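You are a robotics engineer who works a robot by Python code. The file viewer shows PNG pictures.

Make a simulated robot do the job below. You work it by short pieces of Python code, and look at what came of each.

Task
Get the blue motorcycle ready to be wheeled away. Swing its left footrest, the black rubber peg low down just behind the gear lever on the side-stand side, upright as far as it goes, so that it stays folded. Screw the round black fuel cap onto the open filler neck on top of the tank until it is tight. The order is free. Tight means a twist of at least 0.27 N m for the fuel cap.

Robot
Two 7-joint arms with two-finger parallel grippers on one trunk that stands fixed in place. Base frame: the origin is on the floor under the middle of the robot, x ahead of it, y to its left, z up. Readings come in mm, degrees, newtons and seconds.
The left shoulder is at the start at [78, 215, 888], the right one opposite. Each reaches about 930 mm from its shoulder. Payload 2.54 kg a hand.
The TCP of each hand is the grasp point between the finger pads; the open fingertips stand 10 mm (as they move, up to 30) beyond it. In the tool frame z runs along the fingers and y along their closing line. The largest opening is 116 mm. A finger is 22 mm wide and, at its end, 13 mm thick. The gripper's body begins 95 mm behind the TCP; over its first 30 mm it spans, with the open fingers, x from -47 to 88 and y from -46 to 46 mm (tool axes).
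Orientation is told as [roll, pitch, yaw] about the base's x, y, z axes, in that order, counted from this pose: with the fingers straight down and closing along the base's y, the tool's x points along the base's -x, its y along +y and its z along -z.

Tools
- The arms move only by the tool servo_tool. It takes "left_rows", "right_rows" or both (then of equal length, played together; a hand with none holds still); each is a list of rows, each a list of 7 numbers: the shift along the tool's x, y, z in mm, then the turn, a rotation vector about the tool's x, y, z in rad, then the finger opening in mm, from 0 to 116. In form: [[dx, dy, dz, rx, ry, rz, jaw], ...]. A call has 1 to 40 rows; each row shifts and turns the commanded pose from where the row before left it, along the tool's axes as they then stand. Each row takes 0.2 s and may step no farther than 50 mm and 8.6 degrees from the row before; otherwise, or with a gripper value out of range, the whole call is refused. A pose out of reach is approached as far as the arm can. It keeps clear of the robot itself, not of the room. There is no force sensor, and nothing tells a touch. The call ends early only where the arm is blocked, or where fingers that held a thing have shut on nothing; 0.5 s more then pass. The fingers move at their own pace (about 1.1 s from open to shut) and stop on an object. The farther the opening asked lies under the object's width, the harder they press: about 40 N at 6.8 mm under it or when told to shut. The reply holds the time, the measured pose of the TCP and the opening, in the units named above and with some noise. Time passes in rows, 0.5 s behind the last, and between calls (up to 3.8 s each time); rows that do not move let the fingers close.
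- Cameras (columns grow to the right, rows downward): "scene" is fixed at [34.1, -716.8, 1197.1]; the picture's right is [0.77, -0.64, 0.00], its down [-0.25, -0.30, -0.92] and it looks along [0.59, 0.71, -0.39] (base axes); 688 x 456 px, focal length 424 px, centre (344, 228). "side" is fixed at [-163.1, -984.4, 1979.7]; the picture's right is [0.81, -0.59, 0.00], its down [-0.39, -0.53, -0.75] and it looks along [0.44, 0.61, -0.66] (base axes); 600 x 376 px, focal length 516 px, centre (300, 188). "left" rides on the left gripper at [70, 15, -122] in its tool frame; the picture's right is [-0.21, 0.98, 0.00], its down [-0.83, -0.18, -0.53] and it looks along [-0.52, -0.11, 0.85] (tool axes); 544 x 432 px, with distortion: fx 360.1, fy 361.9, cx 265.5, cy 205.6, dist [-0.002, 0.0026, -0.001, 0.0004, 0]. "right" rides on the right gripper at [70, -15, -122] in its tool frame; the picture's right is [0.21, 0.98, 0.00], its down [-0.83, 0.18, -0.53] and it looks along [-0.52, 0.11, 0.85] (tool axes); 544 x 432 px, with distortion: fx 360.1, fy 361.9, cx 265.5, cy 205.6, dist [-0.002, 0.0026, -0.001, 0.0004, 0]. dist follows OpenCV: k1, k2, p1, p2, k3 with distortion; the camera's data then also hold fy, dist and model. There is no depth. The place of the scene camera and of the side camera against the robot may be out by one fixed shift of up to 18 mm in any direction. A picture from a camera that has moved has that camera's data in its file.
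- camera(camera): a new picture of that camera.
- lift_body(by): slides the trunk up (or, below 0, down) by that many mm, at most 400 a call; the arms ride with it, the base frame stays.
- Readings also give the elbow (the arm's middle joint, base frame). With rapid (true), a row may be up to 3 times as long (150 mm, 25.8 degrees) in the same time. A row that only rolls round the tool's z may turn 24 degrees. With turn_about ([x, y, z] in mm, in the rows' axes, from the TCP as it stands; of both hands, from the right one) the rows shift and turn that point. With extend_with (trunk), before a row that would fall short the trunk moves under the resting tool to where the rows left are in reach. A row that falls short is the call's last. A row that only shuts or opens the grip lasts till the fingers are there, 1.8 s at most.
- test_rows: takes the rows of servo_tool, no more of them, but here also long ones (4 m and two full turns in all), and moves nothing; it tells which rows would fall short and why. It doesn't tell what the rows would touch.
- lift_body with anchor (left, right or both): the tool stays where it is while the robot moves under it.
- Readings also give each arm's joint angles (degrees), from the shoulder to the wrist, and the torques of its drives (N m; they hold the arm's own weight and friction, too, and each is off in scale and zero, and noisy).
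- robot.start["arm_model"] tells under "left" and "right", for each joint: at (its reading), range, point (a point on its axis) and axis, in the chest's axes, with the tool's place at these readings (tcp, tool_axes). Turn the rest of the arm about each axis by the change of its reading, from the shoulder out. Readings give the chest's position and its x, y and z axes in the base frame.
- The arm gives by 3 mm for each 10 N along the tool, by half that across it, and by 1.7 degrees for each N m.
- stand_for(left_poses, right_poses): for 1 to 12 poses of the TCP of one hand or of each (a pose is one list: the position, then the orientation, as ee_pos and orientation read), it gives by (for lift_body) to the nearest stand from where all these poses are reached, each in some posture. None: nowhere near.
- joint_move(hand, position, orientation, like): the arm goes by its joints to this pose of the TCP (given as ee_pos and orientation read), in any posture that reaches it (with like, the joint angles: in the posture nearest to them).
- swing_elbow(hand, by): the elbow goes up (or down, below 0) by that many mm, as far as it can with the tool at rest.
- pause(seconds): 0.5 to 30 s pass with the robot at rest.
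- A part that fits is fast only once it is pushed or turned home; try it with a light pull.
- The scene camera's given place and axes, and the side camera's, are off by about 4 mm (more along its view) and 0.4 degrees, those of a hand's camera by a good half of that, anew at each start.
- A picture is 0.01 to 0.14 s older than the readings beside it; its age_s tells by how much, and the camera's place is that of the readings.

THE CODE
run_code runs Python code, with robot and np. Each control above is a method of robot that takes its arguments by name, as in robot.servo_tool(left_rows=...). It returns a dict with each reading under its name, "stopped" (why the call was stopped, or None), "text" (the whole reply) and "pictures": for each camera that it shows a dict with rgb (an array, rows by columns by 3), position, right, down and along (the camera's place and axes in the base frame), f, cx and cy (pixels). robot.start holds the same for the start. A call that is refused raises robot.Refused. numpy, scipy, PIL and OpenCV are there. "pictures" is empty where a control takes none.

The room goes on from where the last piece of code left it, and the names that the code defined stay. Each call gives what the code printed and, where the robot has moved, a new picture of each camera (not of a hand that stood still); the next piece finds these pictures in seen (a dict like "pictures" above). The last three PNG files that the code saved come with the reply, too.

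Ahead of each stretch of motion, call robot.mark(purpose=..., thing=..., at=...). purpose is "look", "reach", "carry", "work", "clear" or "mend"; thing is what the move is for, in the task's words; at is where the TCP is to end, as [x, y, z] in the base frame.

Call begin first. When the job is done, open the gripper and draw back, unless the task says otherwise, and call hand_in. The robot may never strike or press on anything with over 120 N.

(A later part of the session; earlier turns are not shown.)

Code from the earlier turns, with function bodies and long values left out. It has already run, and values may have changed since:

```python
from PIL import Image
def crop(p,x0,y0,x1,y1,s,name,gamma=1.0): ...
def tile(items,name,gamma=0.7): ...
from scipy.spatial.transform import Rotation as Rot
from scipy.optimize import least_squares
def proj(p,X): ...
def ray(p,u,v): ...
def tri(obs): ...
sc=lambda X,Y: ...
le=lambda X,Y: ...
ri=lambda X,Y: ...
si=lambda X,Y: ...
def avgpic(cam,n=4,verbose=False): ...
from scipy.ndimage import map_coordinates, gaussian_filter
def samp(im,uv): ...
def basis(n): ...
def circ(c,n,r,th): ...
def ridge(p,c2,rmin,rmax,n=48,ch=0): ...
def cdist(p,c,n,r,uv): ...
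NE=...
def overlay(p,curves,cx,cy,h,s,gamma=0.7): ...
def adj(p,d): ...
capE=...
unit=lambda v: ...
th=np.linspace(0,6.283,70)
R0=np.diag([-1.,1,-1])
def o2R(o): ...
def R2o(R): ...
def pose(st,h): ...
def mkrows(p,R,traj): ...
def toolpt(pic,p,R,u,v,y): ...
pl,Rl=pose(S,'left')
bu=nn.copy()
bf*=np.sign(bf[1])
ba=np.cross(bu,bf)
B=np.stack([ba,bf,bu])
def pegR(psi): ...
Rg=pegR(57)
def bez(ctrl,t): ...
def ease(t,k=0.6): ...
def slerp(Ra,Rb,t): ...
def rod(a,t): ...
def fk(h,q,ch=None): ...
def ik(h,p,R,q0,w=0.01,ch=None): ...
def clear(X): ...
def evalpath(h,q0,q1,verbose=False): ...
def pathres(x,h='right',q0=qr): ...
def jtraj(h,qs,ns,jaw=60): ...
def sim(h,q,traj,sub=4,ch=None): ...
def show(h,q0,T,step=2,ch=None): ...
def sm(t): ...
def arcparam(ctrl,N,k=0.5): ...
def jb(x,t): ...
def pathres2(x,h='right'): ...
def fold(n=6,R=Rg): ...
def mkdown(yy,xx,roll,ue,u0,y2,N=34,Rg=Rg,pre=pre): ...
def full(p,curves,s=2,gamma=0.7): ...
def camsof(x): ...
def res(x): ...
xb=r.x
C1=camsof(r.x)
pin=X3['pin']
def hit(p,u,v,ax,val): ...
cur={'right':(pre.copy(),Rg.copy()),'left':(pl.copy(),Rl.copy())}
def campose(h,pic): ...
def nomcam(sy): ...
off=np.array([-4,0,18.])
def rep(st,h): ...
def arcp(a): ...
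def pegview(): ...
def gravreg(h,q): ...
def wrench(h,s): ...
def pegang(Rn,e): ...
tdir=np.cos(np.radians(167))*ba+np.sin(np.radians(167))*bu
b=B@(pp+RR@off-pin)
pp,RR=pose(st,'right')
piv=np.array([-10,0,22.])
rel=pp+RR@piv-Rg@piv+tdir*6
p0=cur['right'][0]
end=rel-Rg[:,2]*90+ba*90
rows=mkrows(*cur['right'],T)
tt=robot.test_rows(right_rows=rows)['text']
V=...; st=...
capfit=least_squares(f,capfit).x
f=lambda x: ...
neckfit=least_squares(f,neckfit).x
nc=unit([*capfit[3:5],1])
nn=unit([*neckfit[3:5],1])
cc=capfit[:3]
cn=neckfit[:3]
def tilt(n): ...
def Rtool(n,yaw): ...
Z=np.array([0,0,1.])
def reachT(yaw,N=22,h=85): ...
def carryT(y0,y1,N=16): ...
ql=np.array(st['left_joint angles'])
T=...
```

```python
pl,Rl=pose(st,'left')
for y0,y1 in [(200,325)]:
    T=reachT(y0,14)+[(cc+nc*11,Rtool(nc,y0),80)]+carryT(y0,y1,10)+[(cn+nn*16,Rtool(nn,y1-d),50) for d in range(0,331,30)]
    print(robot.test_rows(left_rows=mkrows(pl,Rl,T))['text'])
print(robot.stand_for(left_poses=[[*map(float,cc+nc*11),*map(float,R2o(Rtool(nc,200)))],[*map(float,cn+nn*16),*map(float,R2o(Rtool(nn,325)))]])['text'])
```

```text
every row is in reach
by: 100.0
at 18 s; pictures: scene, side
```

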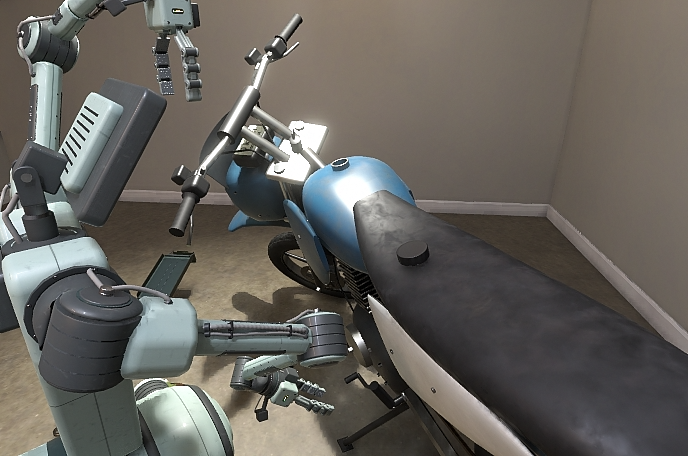

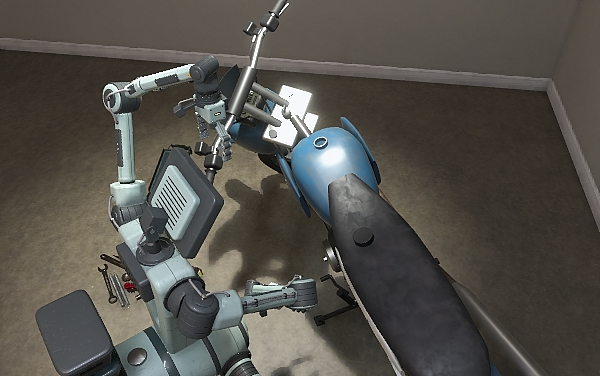

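```python
y0=200
T=reachT(y0,32,h=60); rows=mkrows(pl,Rl,T); r_=np.array(rows); mx=(np.linalg.norm(r_[:,:3],axis=1).max(),np.degrees(np.linalg.norm(r_[:,3:6],axis=1)).max()); print(mx)
tt=robot.test_rows(left_rows=rows)['text']; print(tt)
if tt.startswith('every') and mx[1]<8.6:
    robot.mark(purpose='reach',thing='fuel cap',at=[float(a) for a in T[-1][0]])
    st=robot.servo_tool(left_rows=rows); cur['left']=T[-1][:2]; print(T[-1][0],R2o(T[-1][1])); rep(st,'left')
    L2=avgpic('left',4); st2=st
    pc,Rc=campose('left',L2); print(pc,R2o(Rc))
    Image.fromarray(full(adj(L2,xb[15:21]),[circ(cc,nc,30.45,th),circ(cc-18*nc,nc,30.45,th)],s=2.4,gamma=0.7)).save('a.png')
```

```text
(np.float64(19.874391594218086), np.float64(8.158703865378234))
every row is in reach
[ 607.17 -207.04  889.07] [  14.18   14.18 -158.23]
None 26.1 
left_ee_pos: [607.9, -205.6, 886.9] 
left_orientation: [14.0, 14.1, -158.5] 
left_finger_gap: 82.1 
left_joint angles: [125.9, -13.8, -109.0, 51.3, -57.9, 76.8, 80.9] 
left_joint torques: [18.35, 7.11, 4.71, -4.37, -0.33, -0.39, -0.05] 
left_elbow: [352.0, 116.9, 1079.4] 
left joints allow a turn about the tool's z of: [250.0, -100.0] [48.2, 0.1, 887.4]
[ 608.48 -206.19  887.  ] [  13.86   14.08 -158.81]
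at 26 s; pictures: scene, left, side, a.png
```

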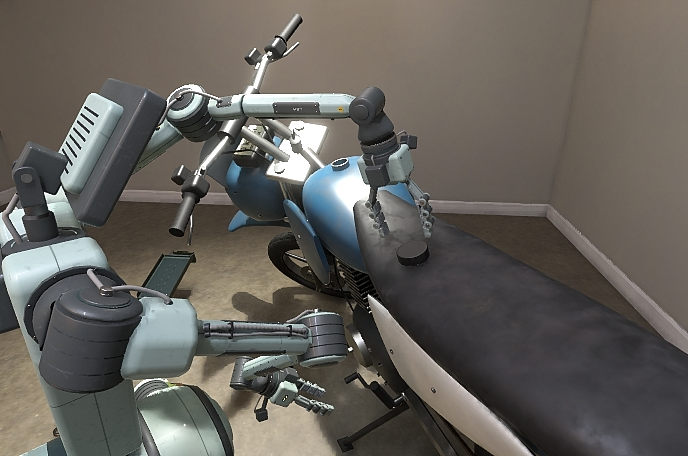

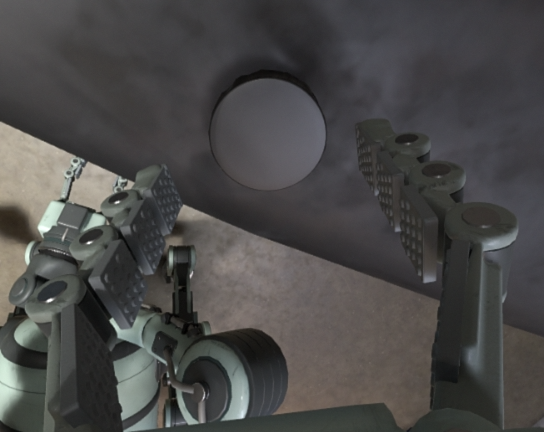

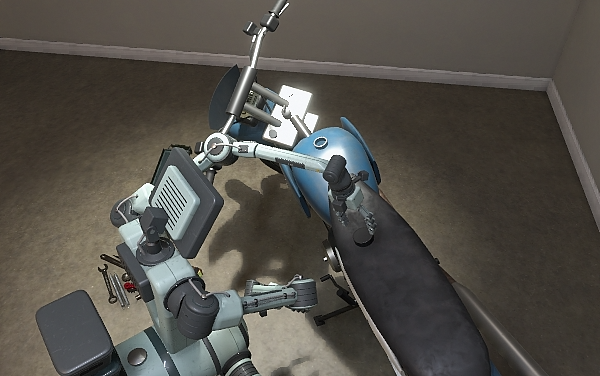

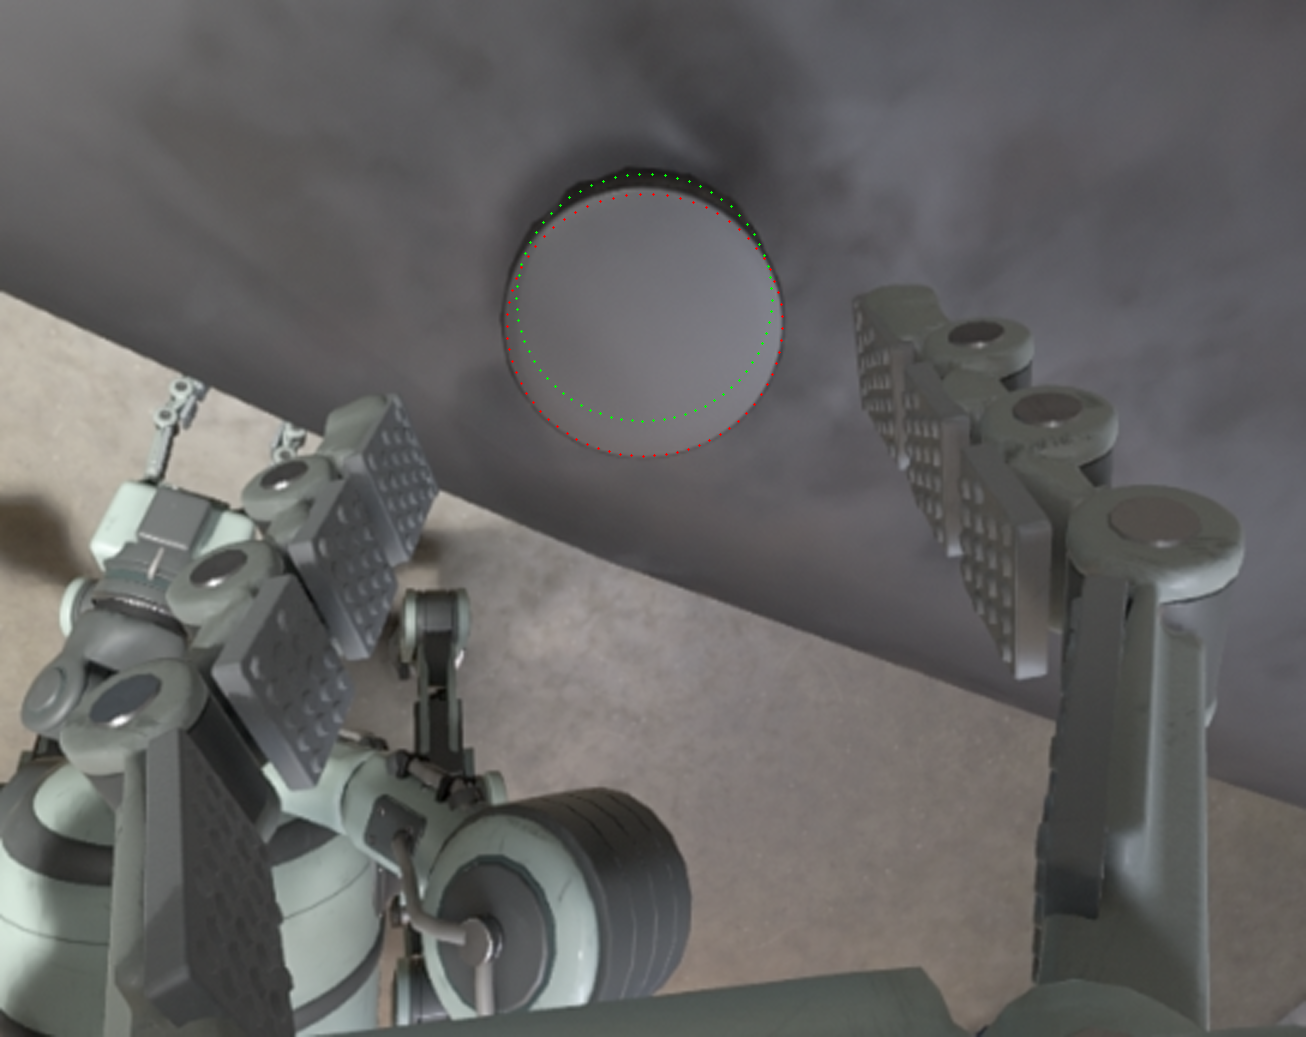

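```python
def edges(p,c,n,r,ths,w=5,sign=-1,ch=None):
    im=p['rgb'].mean(2) if ch is None else p['rgb'][...,ch]
    q=proj(p,circ(c,n,r,ths)); q2=proj(p,circ(c,n,r,ths+1e-3)); c2=proj(p,c)[0]; out=[];stg=[]
    for a,b in zip(q,q2):
        t=unit(b-a); nr=np.array([t[1],-t[0]]); nr*=np.sign(nr@(a-c2))
        ss=np.arange(-w,w,0.1); v=np.mean([samp(im,a+t*k+np.outer(ss,nr)) for k in (-1,0,1)],0); gr=sign*np.gradient(gaussian_filter(v,3))*10
        i=gr.argmax(); out.append(a+ss[i]*nr); stg.append(gr[i])
    return np.array(out),np.array(stg)
L2a=adj(L2,xb[15:21])
E2,sg=edges(L2a,cc,nc,30.45,np.linspace(0,2*np.pi,72,endpoint=False))
for rad in (30,30.5,31):
    r=least_squares(lambda x:cdist(L2a,x[:3],[x[3],x[4],1],rad,E2),capfit[:5],loss='soft_l1',f_scale=0.3); print(rad,r.x[:3],r.x[3:]*100,np.std(r.fun),'tool',Rc.T@(r.x[:3]-pc),Rc.T@unit([*r.x[3:],1])*57.3)
r=least_squares(lambda x:np.concatenate([cdist(L2a,x[:3],[x[3],x[4],1],x[5],E2)]+[cdist(C1[k],x[:3],[x[3],x[4],1],x[5],capE[k]) for k in capE]),capfit); print(r.x[:3],r.x[3:5]*100,r.x[5],Rc.T@(r.x[:3]-pc)); cap2=r.x
Image.fromarray(overlay(L2,[E2],268,130,75,6)).save('a.png')
tile([(L2,165,190,40,7),(L2,370,145,40,7)],'b.png',0.6)
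SC2=avgpic('scene',4); crop(SC2,350,170,450,280,9,'c.png',0.6)
```

```text
30 [ 629.7  -213.97  836.16] [42.08 21.17] 0.10786019886081666 tool [ 4.09  1.69 55.46] [ 36.19   8.35 -43.64]
30.5 [ 626.58 -214.7   833.23] [-29.08  17.25] 0.10786306249294146 tool [ 0.3   0.76 57.35] [  2.21  -0.74 -57.25]
31 [ 626.38 -215.3   830.12] [-29.08  17.25] 0.10786306238657042 tool [-0.85  0.53 60.31] [  2.21  -0.74 -57.25]
[ 626.47 -214.97  832.17] [-29.98  16.22] 30.719816471678556 [-0.16  0.73 58.36]
at 26 s; pictures: a.png, b.png, c.png
```

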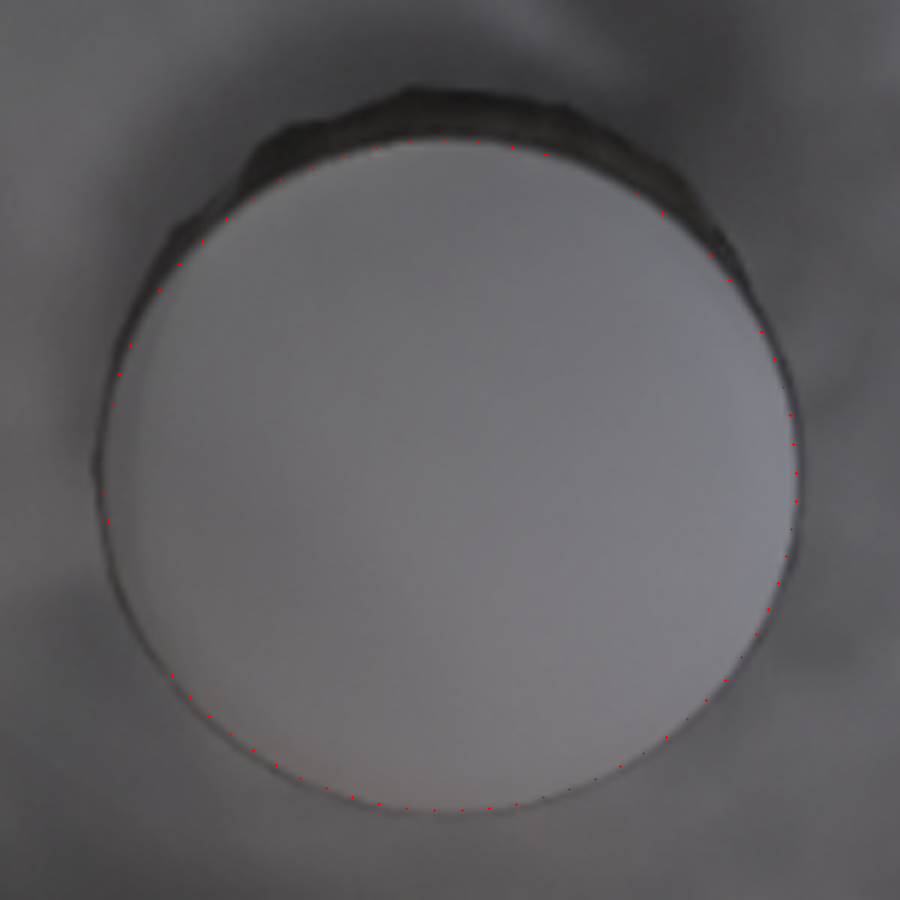

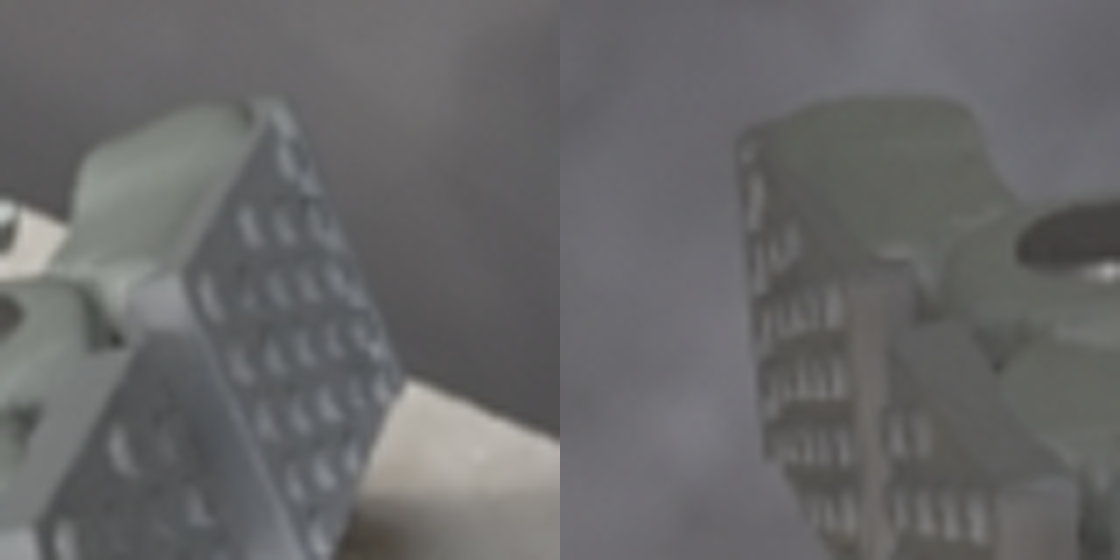

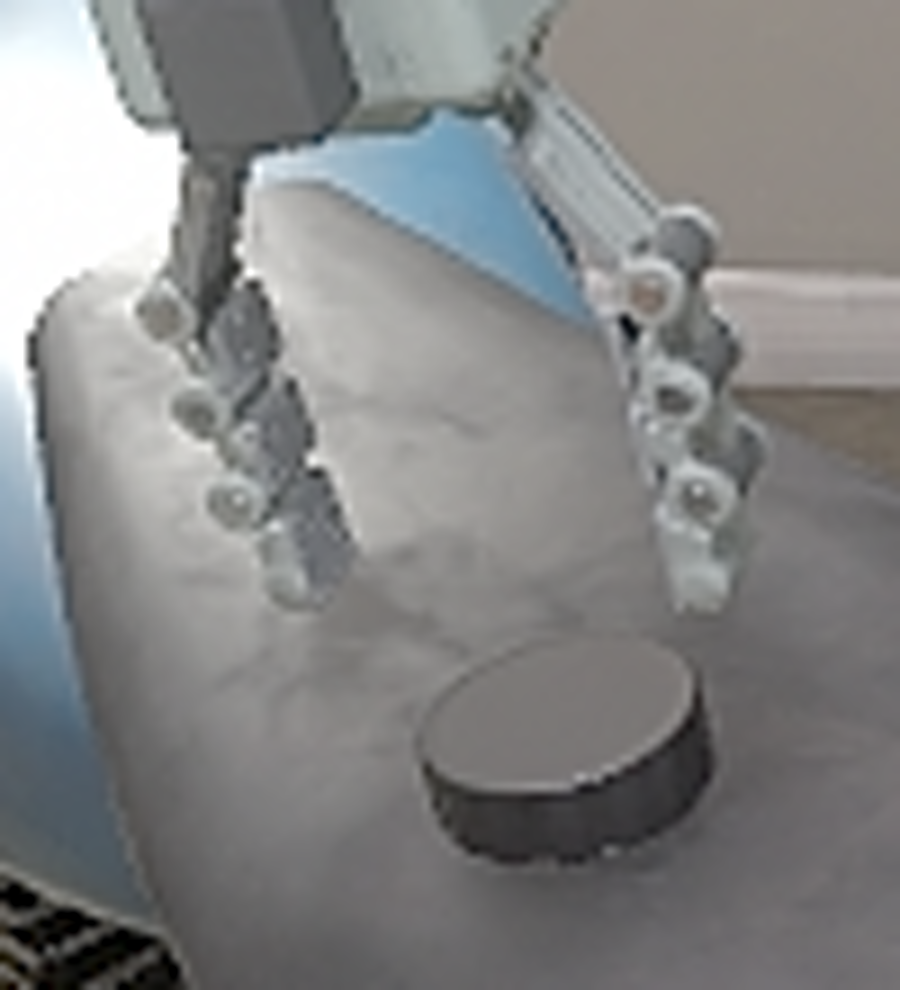

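```python
for u,v,y in [(125+285/7,150+100/7,-41),(125+408/7,150+380/7,-41),(330+(738-560)/7,105+135/7,41),(330+(763-560)/7,105+455/7,41)]: print(toolpt(L2a,pc,Rc,u,v,y))
nc=unit([-0.32,0.153,1]); cc=cap2[:3]
Rgc=Rtool(nc,y0); tg=cc+nc*10.5
T=[(pc+(tg-pc)*ease(t,0.8),slerp(Rc,Rgc,min(1,2*t)),82 if t<0.3 else 74) for t in np.arange(1,6)/5]+[(tg,Rgc,74),(tg,Rgc,50)]
robot.mark(purpose='reach',thing='fuel cap',at=[float(a) for a in tg])
st=robot.servo_tool(left_rows=mkrows(pc,Rc,T)); cur['left']=(tg,Rgc); print(tg,R2o(Rgc)); rep(st,'left')
L3=avgpic('left',4); st3=st; L3a=adj(L3,xb[15:21])
pc,Rc=campose('left',L3); print(pc,R2o(Rc)); print(wrench('left',st2),wrench('left',st3))
Image.fromarray(full(L3a,[circ(cc,nc,30.7,th),circ(cc-18*nc,nc,30.7,th)],s=2.4,gamma=0.7)).save('a.png')
SC3=avgpic('scene',4); crop(SC3,360,180,460,280,9,'c.png',0.6)
```

```text
[ 14.45 -41.    16.44]
[ -7.04 -41.    18.04]
[11.22 41.   24.83]
[-11.5   41.    26.24]
[ 623.3  -213.46  842.06] [  14.21   13.54 -158.3 ]
None 28.4 
left_ee_pos: [622.1, -215.2, 843.8] 
left_orientation: [14.1, 13.8, -158.0] 
left_finger_gap: 61.5 
left_joint angles: [121.6, -15.4, -111.0, 50.0, -59.6, 73.4, 81.4] 
left_joint torques: [18.68, 5.9, 4.51, -4.57, -0.34, -0.44, -0.08] 
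left_elbow: [362.9, 102.3, 1056.2] 
left joints allow a turn about the tool's z of: [250.0, -90.0] [48.2, 0.1, 887.5]
[ 623.1  -215.57  843.65] [  14.15   13.67 -158.35]
(array([-1.52, -1.88, -1.24]), array([-0.33,  0.35,  0.06]), array([ 1.38,  0.56, -0.03,  1.1 , -0.02,  0.03, -0.05])) (array([-1.02, -0.79, -0.6 ]), array([-0.14,  0.28,  0.09]), array([ 1.1 , -0.15, -0.3 ,  0.74, -0.04, -0.02, -0.08]))
at 28 s; pictures: scene, left, side, a.png, c.png
```

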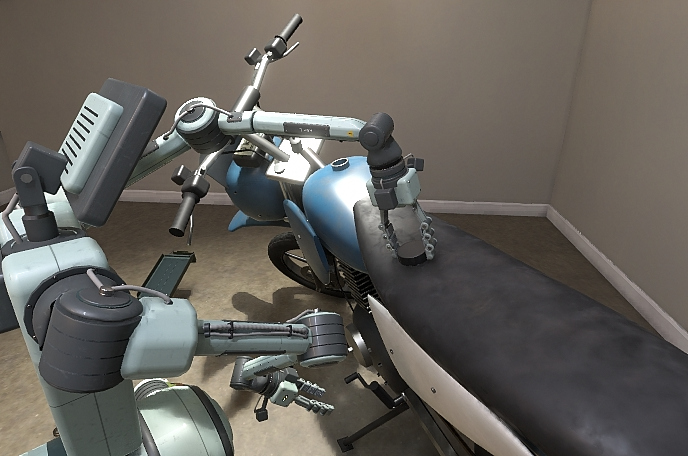

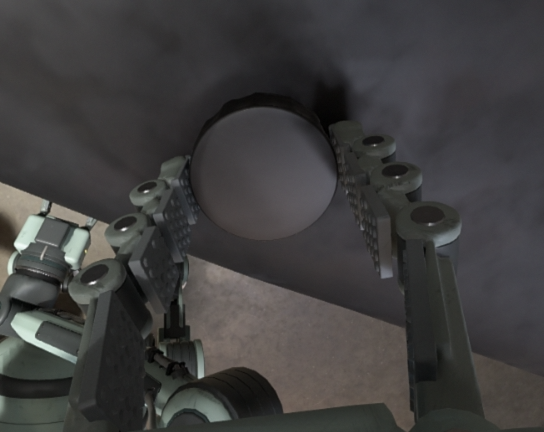

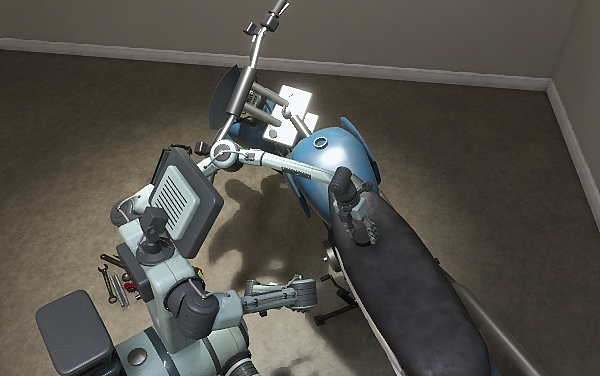

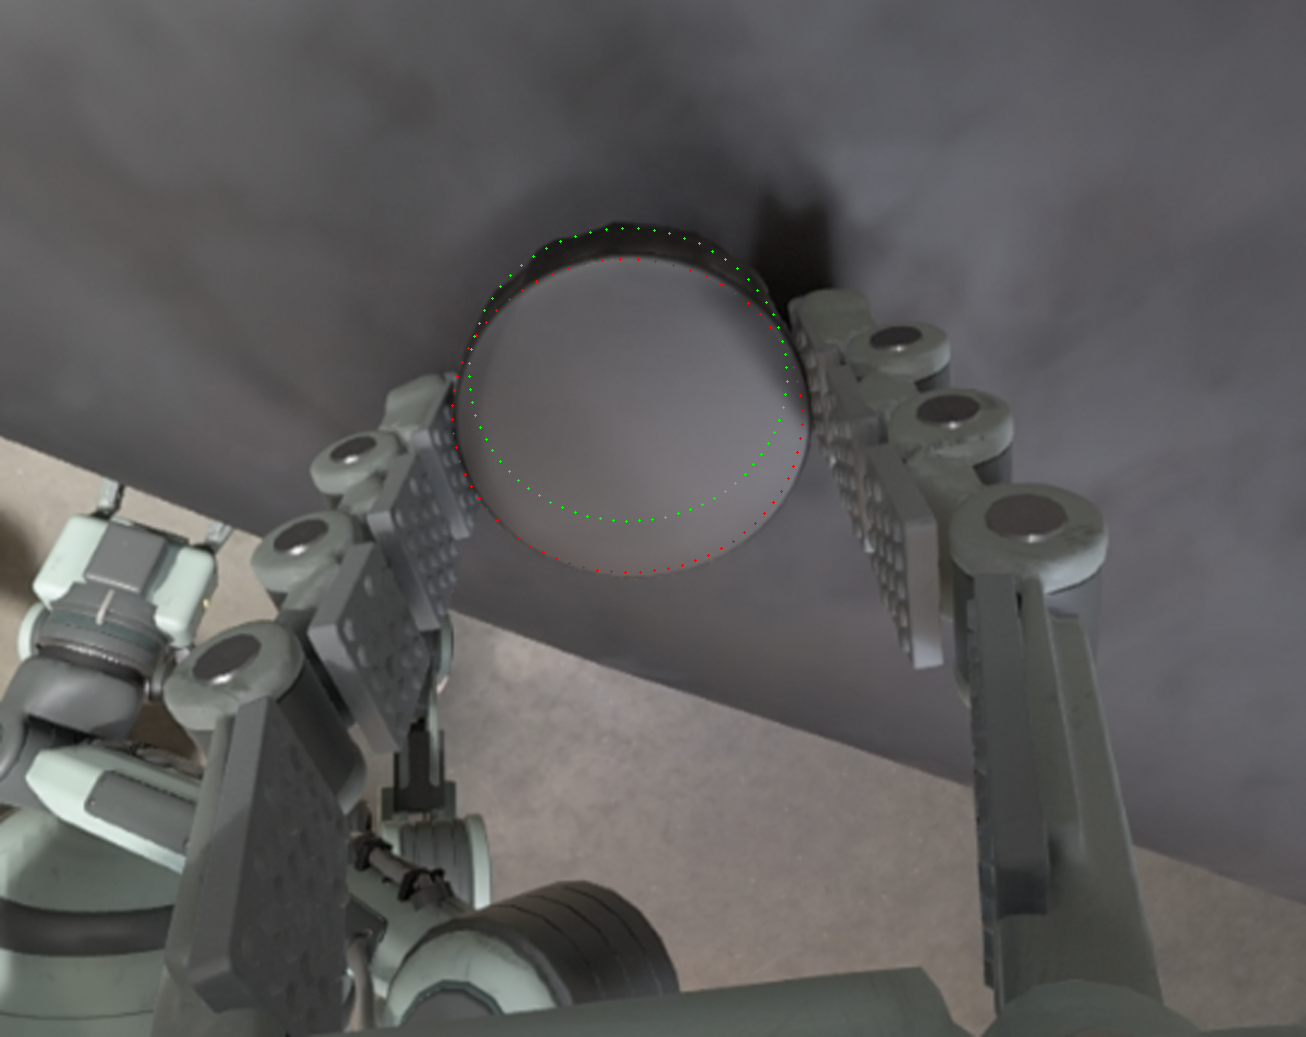

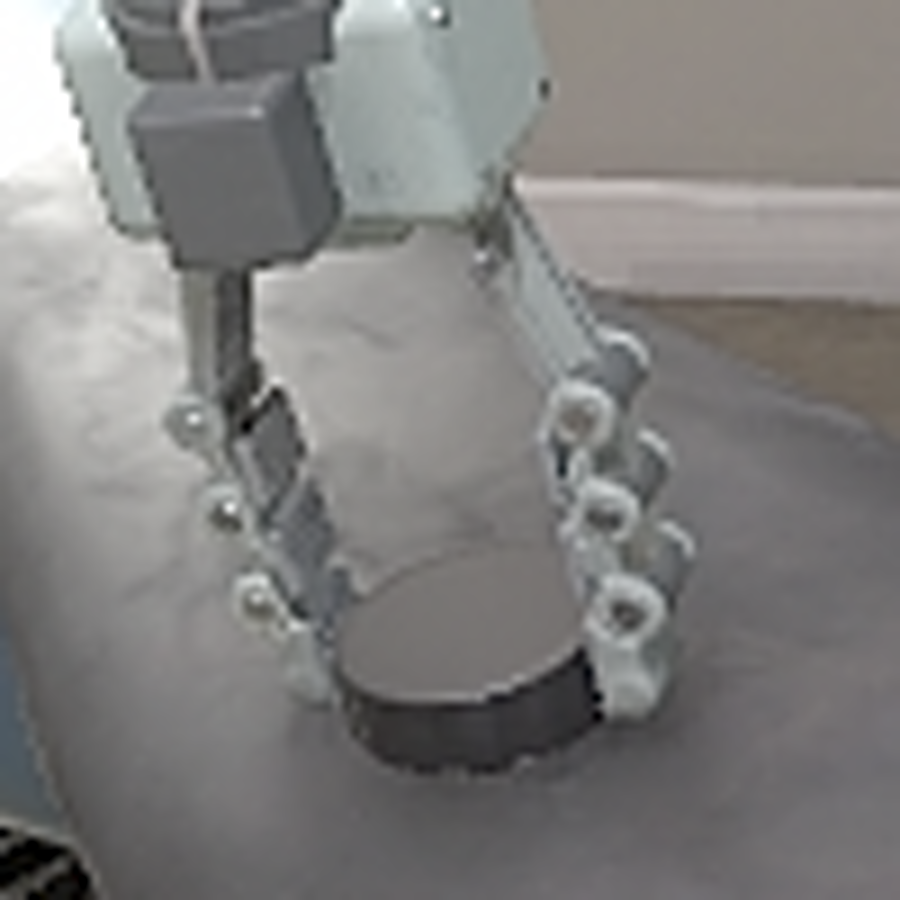

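```python
p0,Rq=pose(st,'left'); p0=(p0+pc)/2; Rq=slerp(Rq,Rc,0.5)
def carryT(y1,N=22):
    Re=Rtool(nn,y1); e=cn+nn*80-Re[:,0]*33
    us,X=arcparam([p0,p0+nc*130,e+nn*25-bf*160,e],N,0.6)
    return [(x,Rtool(nc*(1-u)+nn*u,y0+(y1-y0)*u),50) for u,x in zip(us,X)]
for y1 in (305,315,325):
    T=carryT(y1)+[(cn+nn*16,Rtool(nn,y1),50)]
    print(y1,np.round(sim('left',np.array(st['left_joint angles']),T)[-1]),robot.test_rows(left_rows=mkrows(p0,Rq,T))['text'][:100])
y1=314; T=carryT(y1); print([round((B@(t[0]-pin))[2]-30) for t in T],[round((B@(t[0]-pin))[1]) for t in T])
rows=mkrows(p0,Rq,T); r_=np.array(rows); mx=(np.linalg.norm(r_[:,:3],axis=1).max(),np.degrees(np.linalg.norm(r_[:,3:6],axis=1)).max()); print(mx)
if robot.test_rows(left_rows=rows)['text'].startswith('every'):
    robot.mark(purpose='carry',thing='fuel cap',at=[float(a) for a in T[-1][0]])
    st=robot.servo_tool(left_rows=rows); cur['left']=T[-1][:2]; print(T[-1][0],R2o(T[-1][1])); rep(st,'left')
    L4=avgpic('left',4); st4=st; L4a=adj(L4,xb[15:21])
    pc,Rc=campose('left',L4); print(pc,R2o(Rc))
    Image.fromarray(full(L4a,[circ(cn,nn,22.1,th),circ(cn-15*nn,nn,23.5,th)],s=2.4,gamma=0.8)).save('a.png')
    SC4=avgpic('scene',4); crop(SC4,290,90,390,190,9,'c.png',0.8)
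```

```text
305 [ 128.   15. -125.   48.  -51.   82.  149.] every row is in reach
315 [ 128.   15. -126.   48.  -50.   82.  159.] every row is in reach
325 [ 129.   15. -127.   48.  -49.   81.  169.] every row is in reach
[564, 577, 591, 607, 624, 640, 654, 667, 678, 688, 696, 702, 706, 709, 711, 712, 712, 712, 710, 709, 707, 706] [-160, -158, -153, -146, -135, -121, -103, -84, -62, -38, -14, 11, 36, 60, 84, 107, 129, 148, 166, 181, 194, 203]
(np.float64(26.030664758298148), np.float64(6.697596850901084))
[ 736.65  130.35 1005.18] [  9.12 -15.51 -47.24]
None 33.2 
left_ee_pos: [734.9, 132.1, 1003.1] 
left_orientation: [8.9, -15.9, -46.9] 
left_finger_gap: 61.5 
left_joint angles: [126.9, 6.2, -121.2, 26.8, -51.0, 93.6, 152.3] 
left_joint torques: [21.8, 0.29, 2.51, -3.61, -0.11, -0.5, -0.08] 
left_elbow: [368.0, 236.9, 1090.1] 
left joints allow a turn about the tool's z of: [320.0, -20.0] [48.3, 0.1, 887.4]
[ 736.1   132.75 1003.89] [  9.04 -15.99 -47.05]
at 33 s; pictures: scene, left, side, a.png, c.png
```

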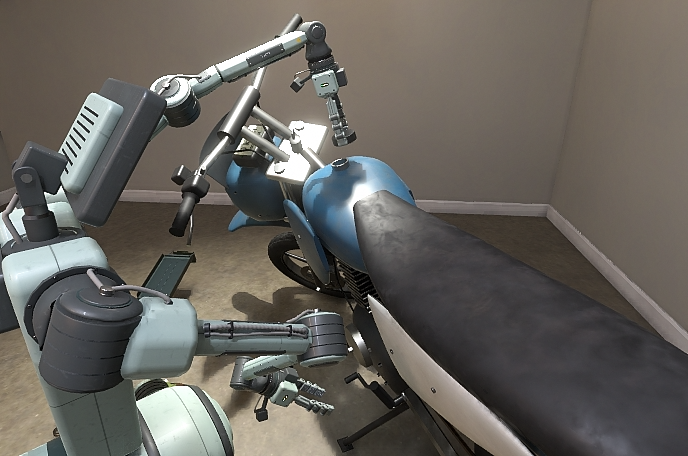

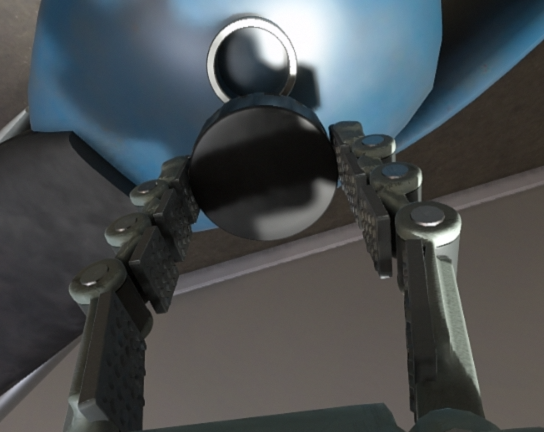

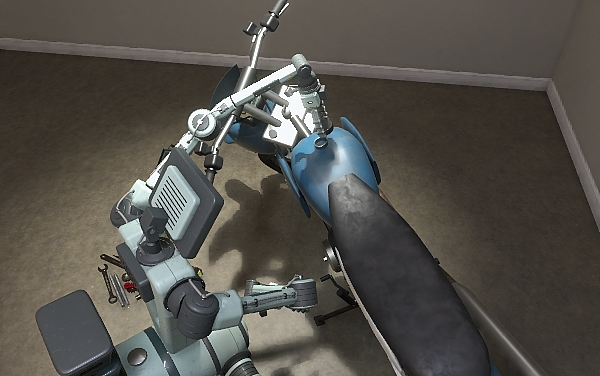

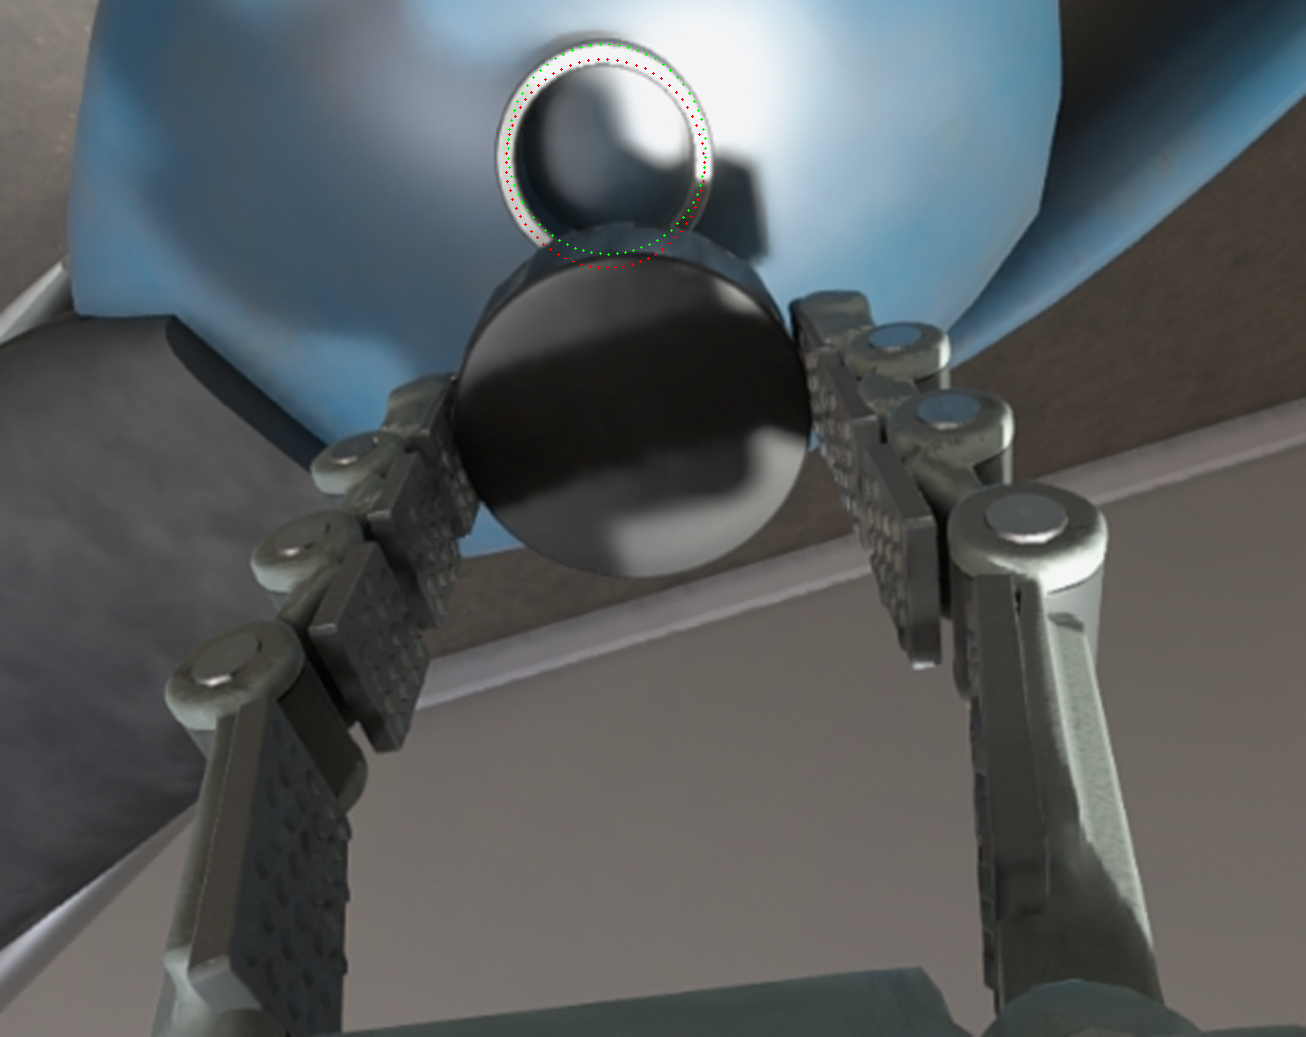

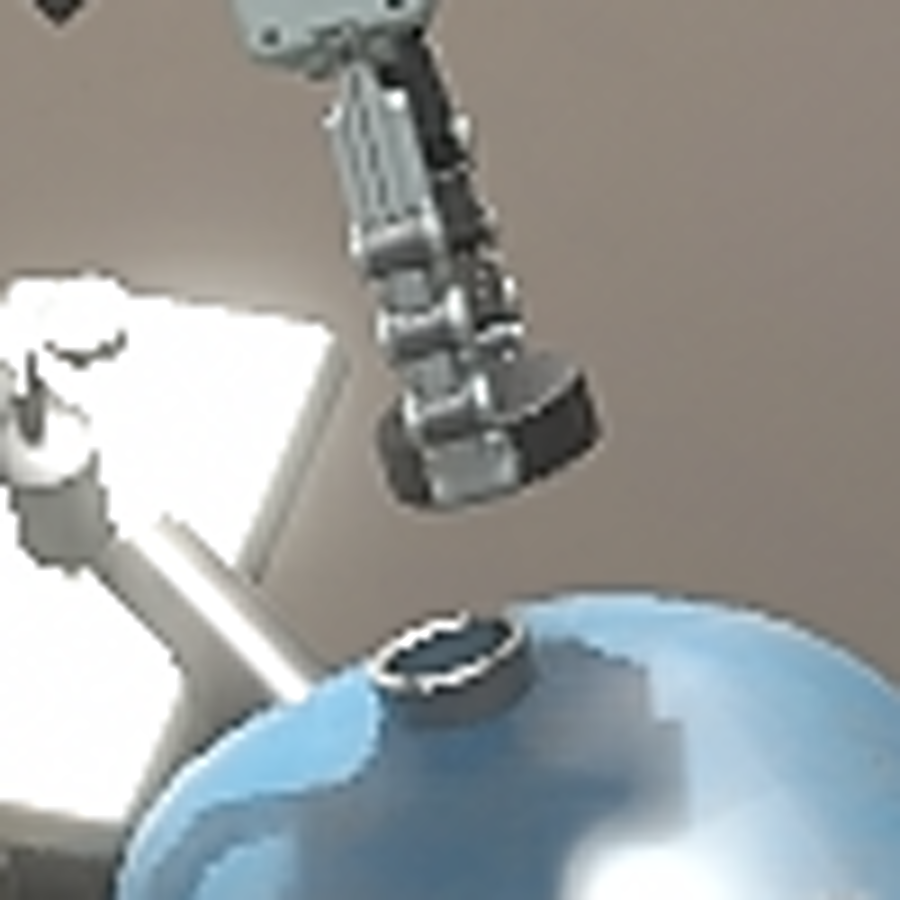

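```python
p3,R3=campose('left',L3)
E3,sg=edges(L3a,cc,nc,30.7,np.linspace(0,2*np.pi,72,endpoint=False),w=4)
for rad in (30.5,30.7,31):
    r=least_squares(lambda x:cdist(L3a,x[:3],[x[3],x[4],1],rad,E3),cap2[:5],loss='soft_l1',f_scale=0.3); print(rad,np.std(r.fun),'cap in tool',R3.T@(r.x[:3]-p3),R3.T@unit([*r.x[3:],1])*57.3)
    if rad==30.7: capT=R3.T@(r.x[:3]-p3); capN=R3.T@unit([*r.x[3:],1])
ths=np.linspace(0,2*np.pi,72,endpoint=False); c_=cn+Rc[:,0]*1.3
Eo,so=edges(L4a,c_,nn,24,ths,w=3,sign=-1,ch=0); Ei,si_=edges(L4a,c_,nn,20.2,ths,w=3,sign=1,ch=0)
ok=(Eo[:,1]<96)&(Ei[:,1]<92); Em=((Eo+Ei)/2)[ok]
for rad in (21.8,22.1,22.4):
    r=least_squares(lambda x:cdist(L4a,x,nn,rad,Em),cn,loss='soft_l1',f_scale=0.3); print(rad,r.x,np.std(r.fun),'neck in tool',Rc.T@(r.x-pc))
    if rad==22.1: neckT=Rc.T@(r.x-pc); cn4=r.x
print('outer,inner',[least_squares(lambda x:cdist(L4a,cn4,nn,x[0],E[ok]),[22]).x for E in (Eo,Ei)],'neck axis in tool',Rc.T@nn*57.3)
Sa=dict(C1['scene']); Sa['rgb']=SC4['rgb']
capW=cn+Rc@(capT-neckT); nW=-Rc[:,2]
SI4=avgpic('side',4); Sb=dict(C1['side']); Sb['rgb']=SI4['rgb']
cv=[circ(capW,nW,30.8,th),circ(capW-18*nW,nW,30.8,th),circ(cn,nn,22.1,th),circ(cn-15*nn,nn,24,th)]
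Image.fromarray(overlay(Sa,[proj(Sa,c) for c in cv],342,150,28,16)).save('a.png')
Image.fromarray(overlay(Sb,[proj(Sb,c) for c in cv],323,135,22,16)).save('b.png')
Image.fromarray(overlay(L4,[Eo[ok],Ei[ok]],252,65,60,7,1)).save('c.png')
```

```text
30.5 0.4182963151702755 cap in tool [ 1.   -1.26 10.4 ] [  1.8   -0.48 -57.27]
30.7 0.4182963109132359 cap in tool [ 0.55 -1.36 11.28] [  1.8   -0.48 -57.27]
31 0.4182963185436447 cap in tool [-0.14 -1.52 12.59] [  1.8   -0.48 -57.27]
21.8 [737.16 148.31 922.54] 0.13281718773005877 neck in tool [32.66 -0.6  76.12]
22.1 [738.18 147.54 920.05] 0.13281718750522983 neck in tool [32.14 -0.81 78.86]
22.4 [739.2  146.77 917.56] 0.13281718772217804 neck in tool [31.62 -1.02 81.6 ]
outer,inner [array([23.81]), array([20.38])] neck axis in tool [ -0.45  -0.03 -57.3 ]
at 33 s; pictures: a.png, b.png, c.png
```

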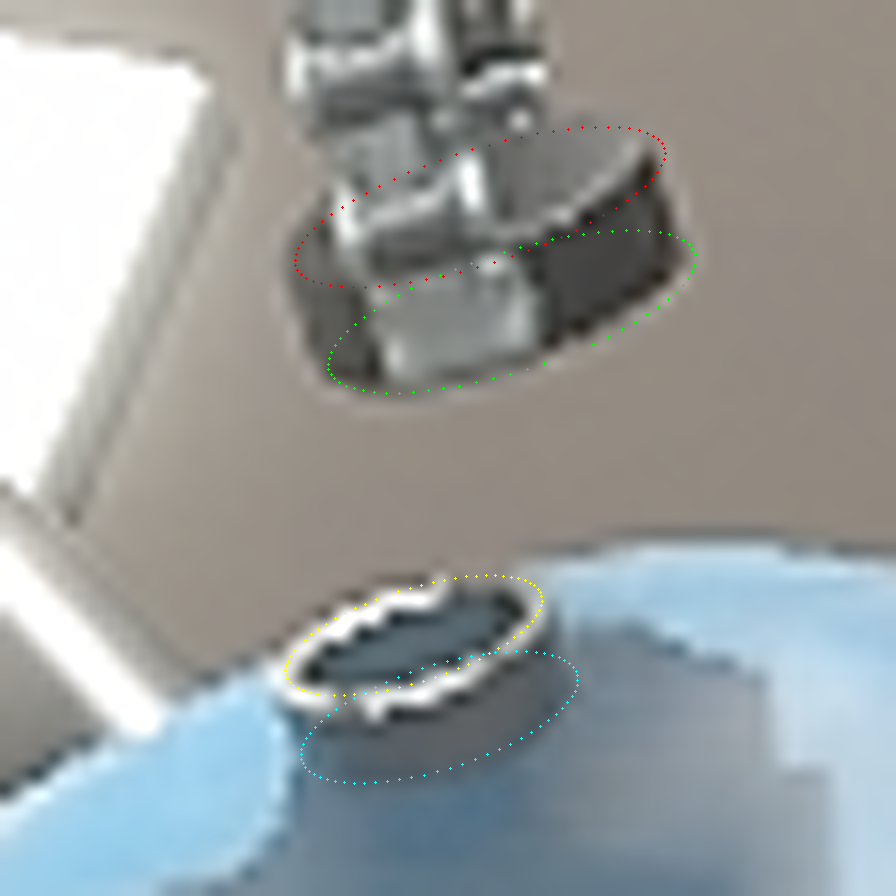

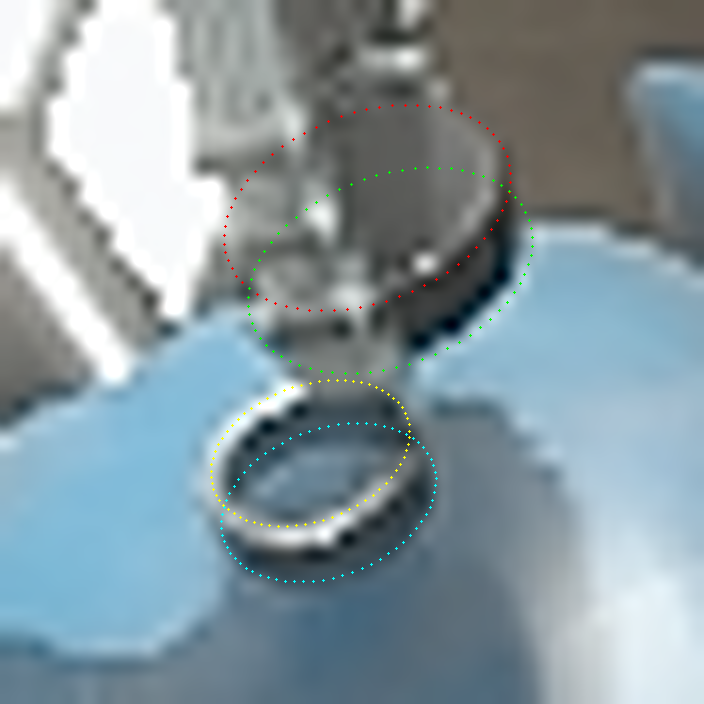

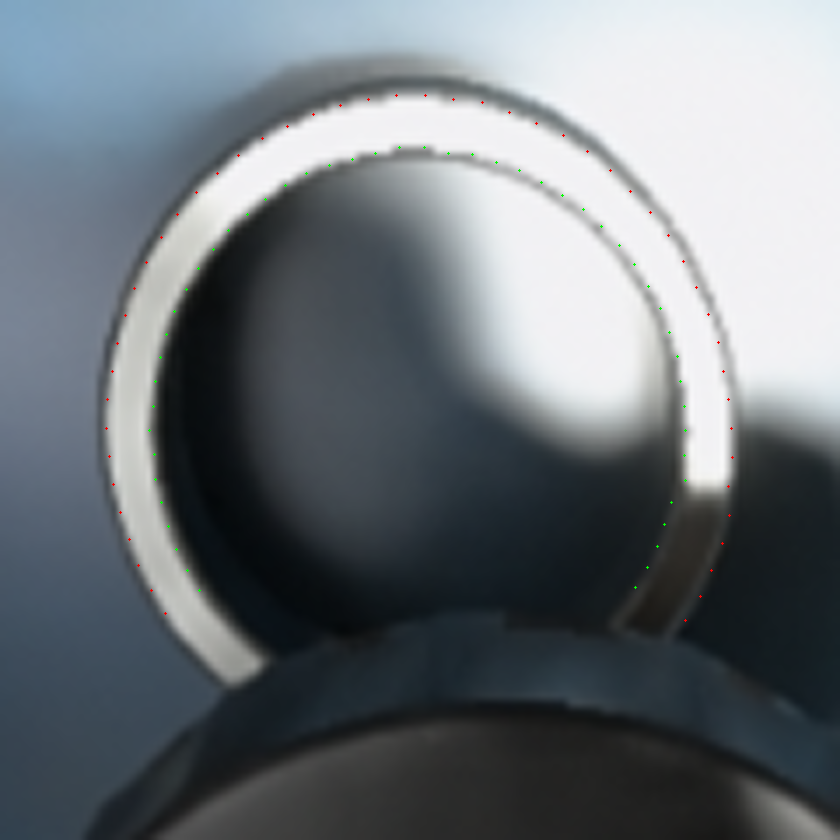

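```python
d=np.array([31,0.5,45.])
T=[(pc+Rc@bez([[0,0,0],[24,0.4,6],[31,0.5,22],d],ease(t,0.7)),Rc,50) for t in np.arange(1,7)/6]
robot.mark(purpose='carry',thing='fuel cap',at=[float(a) for a in T[-1][0]])
p4,R4=pc,Rc
st=robot.servo_tool(left_rows=mkrows(pc,Rc,T)); print(T[-1][0]); rep(st,'left'); st5=st
def capview(dt):
    L=avgpic('left',3); pc,Rc=campose('left',L); print('campose',pc,R2o(Rc),'moved',R4.T@(pc-p4), R4.T@(pose(st,'left')[0]-pose(st4,'left')[0]))
    Sa['rgb']=avgpic('scene',4)['rgb']; Sb['rgb']=avgpic('side',4)['rgb']
    capW=cn+nn*dt
    cv=[circ(capW,nn,30.8,th),circ(capW-18*nn,nn,30.8,th),circ(cn,nn,22.1,th),circ(cn-15*nn,nn,24,th)]
    Image.fromarray(np.hstack([overlay(Sa,[proj(Sa,c) for c in cv],340,157,20,16),overlay(Sa,[],340,157,20,16)])).save('a.png')
    Image.fromarray(np.hstack([overlay(Sb,[proj(Sb,c) for c in cv],320,138,18,16),overlay(Sb,[],320,138,18,16)])).save('b.png')
    return L
L5=capview(22.6); print(wrench('left',st))
```

```text
[729.66 150.78 952.71]
None 34.8 
left_ee_pos: [727.4, 152.7, 951.4] 
left_orientation: [8.7, -15.8, -46.8] 
left_finger_gap: 61.5 
left_joint angles: [129.7, 15.7, -125.4, 47.3, -49.8, 83.1, 158.0] 
left_joint torques: [21.13, -0.04, 4.52, -4.13, -0.05, -0.6, -0.09] 
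left_elbow: [347.4, 298.7, 1094.3] 
left joints allow a turn about the tool's z of: [330.0, -20.0] [47.9, 0.8, 887.6]
campose [728.04 152.25 952.26] [  8.75 -16.1  -47.  ] moved [33.23  0.35 44.8 ] [33.65  1.5  44.93]
(array([ 1.34, -1.41, -0.65]), array([-0.34, -0.34,  0.1 ]), array([ 1.6 ,  0.47, -0.18,  1.06,  0.  , -0.12, -0.09]))
at 35 s; pictures: scene, left, side, a.png, b.png
```

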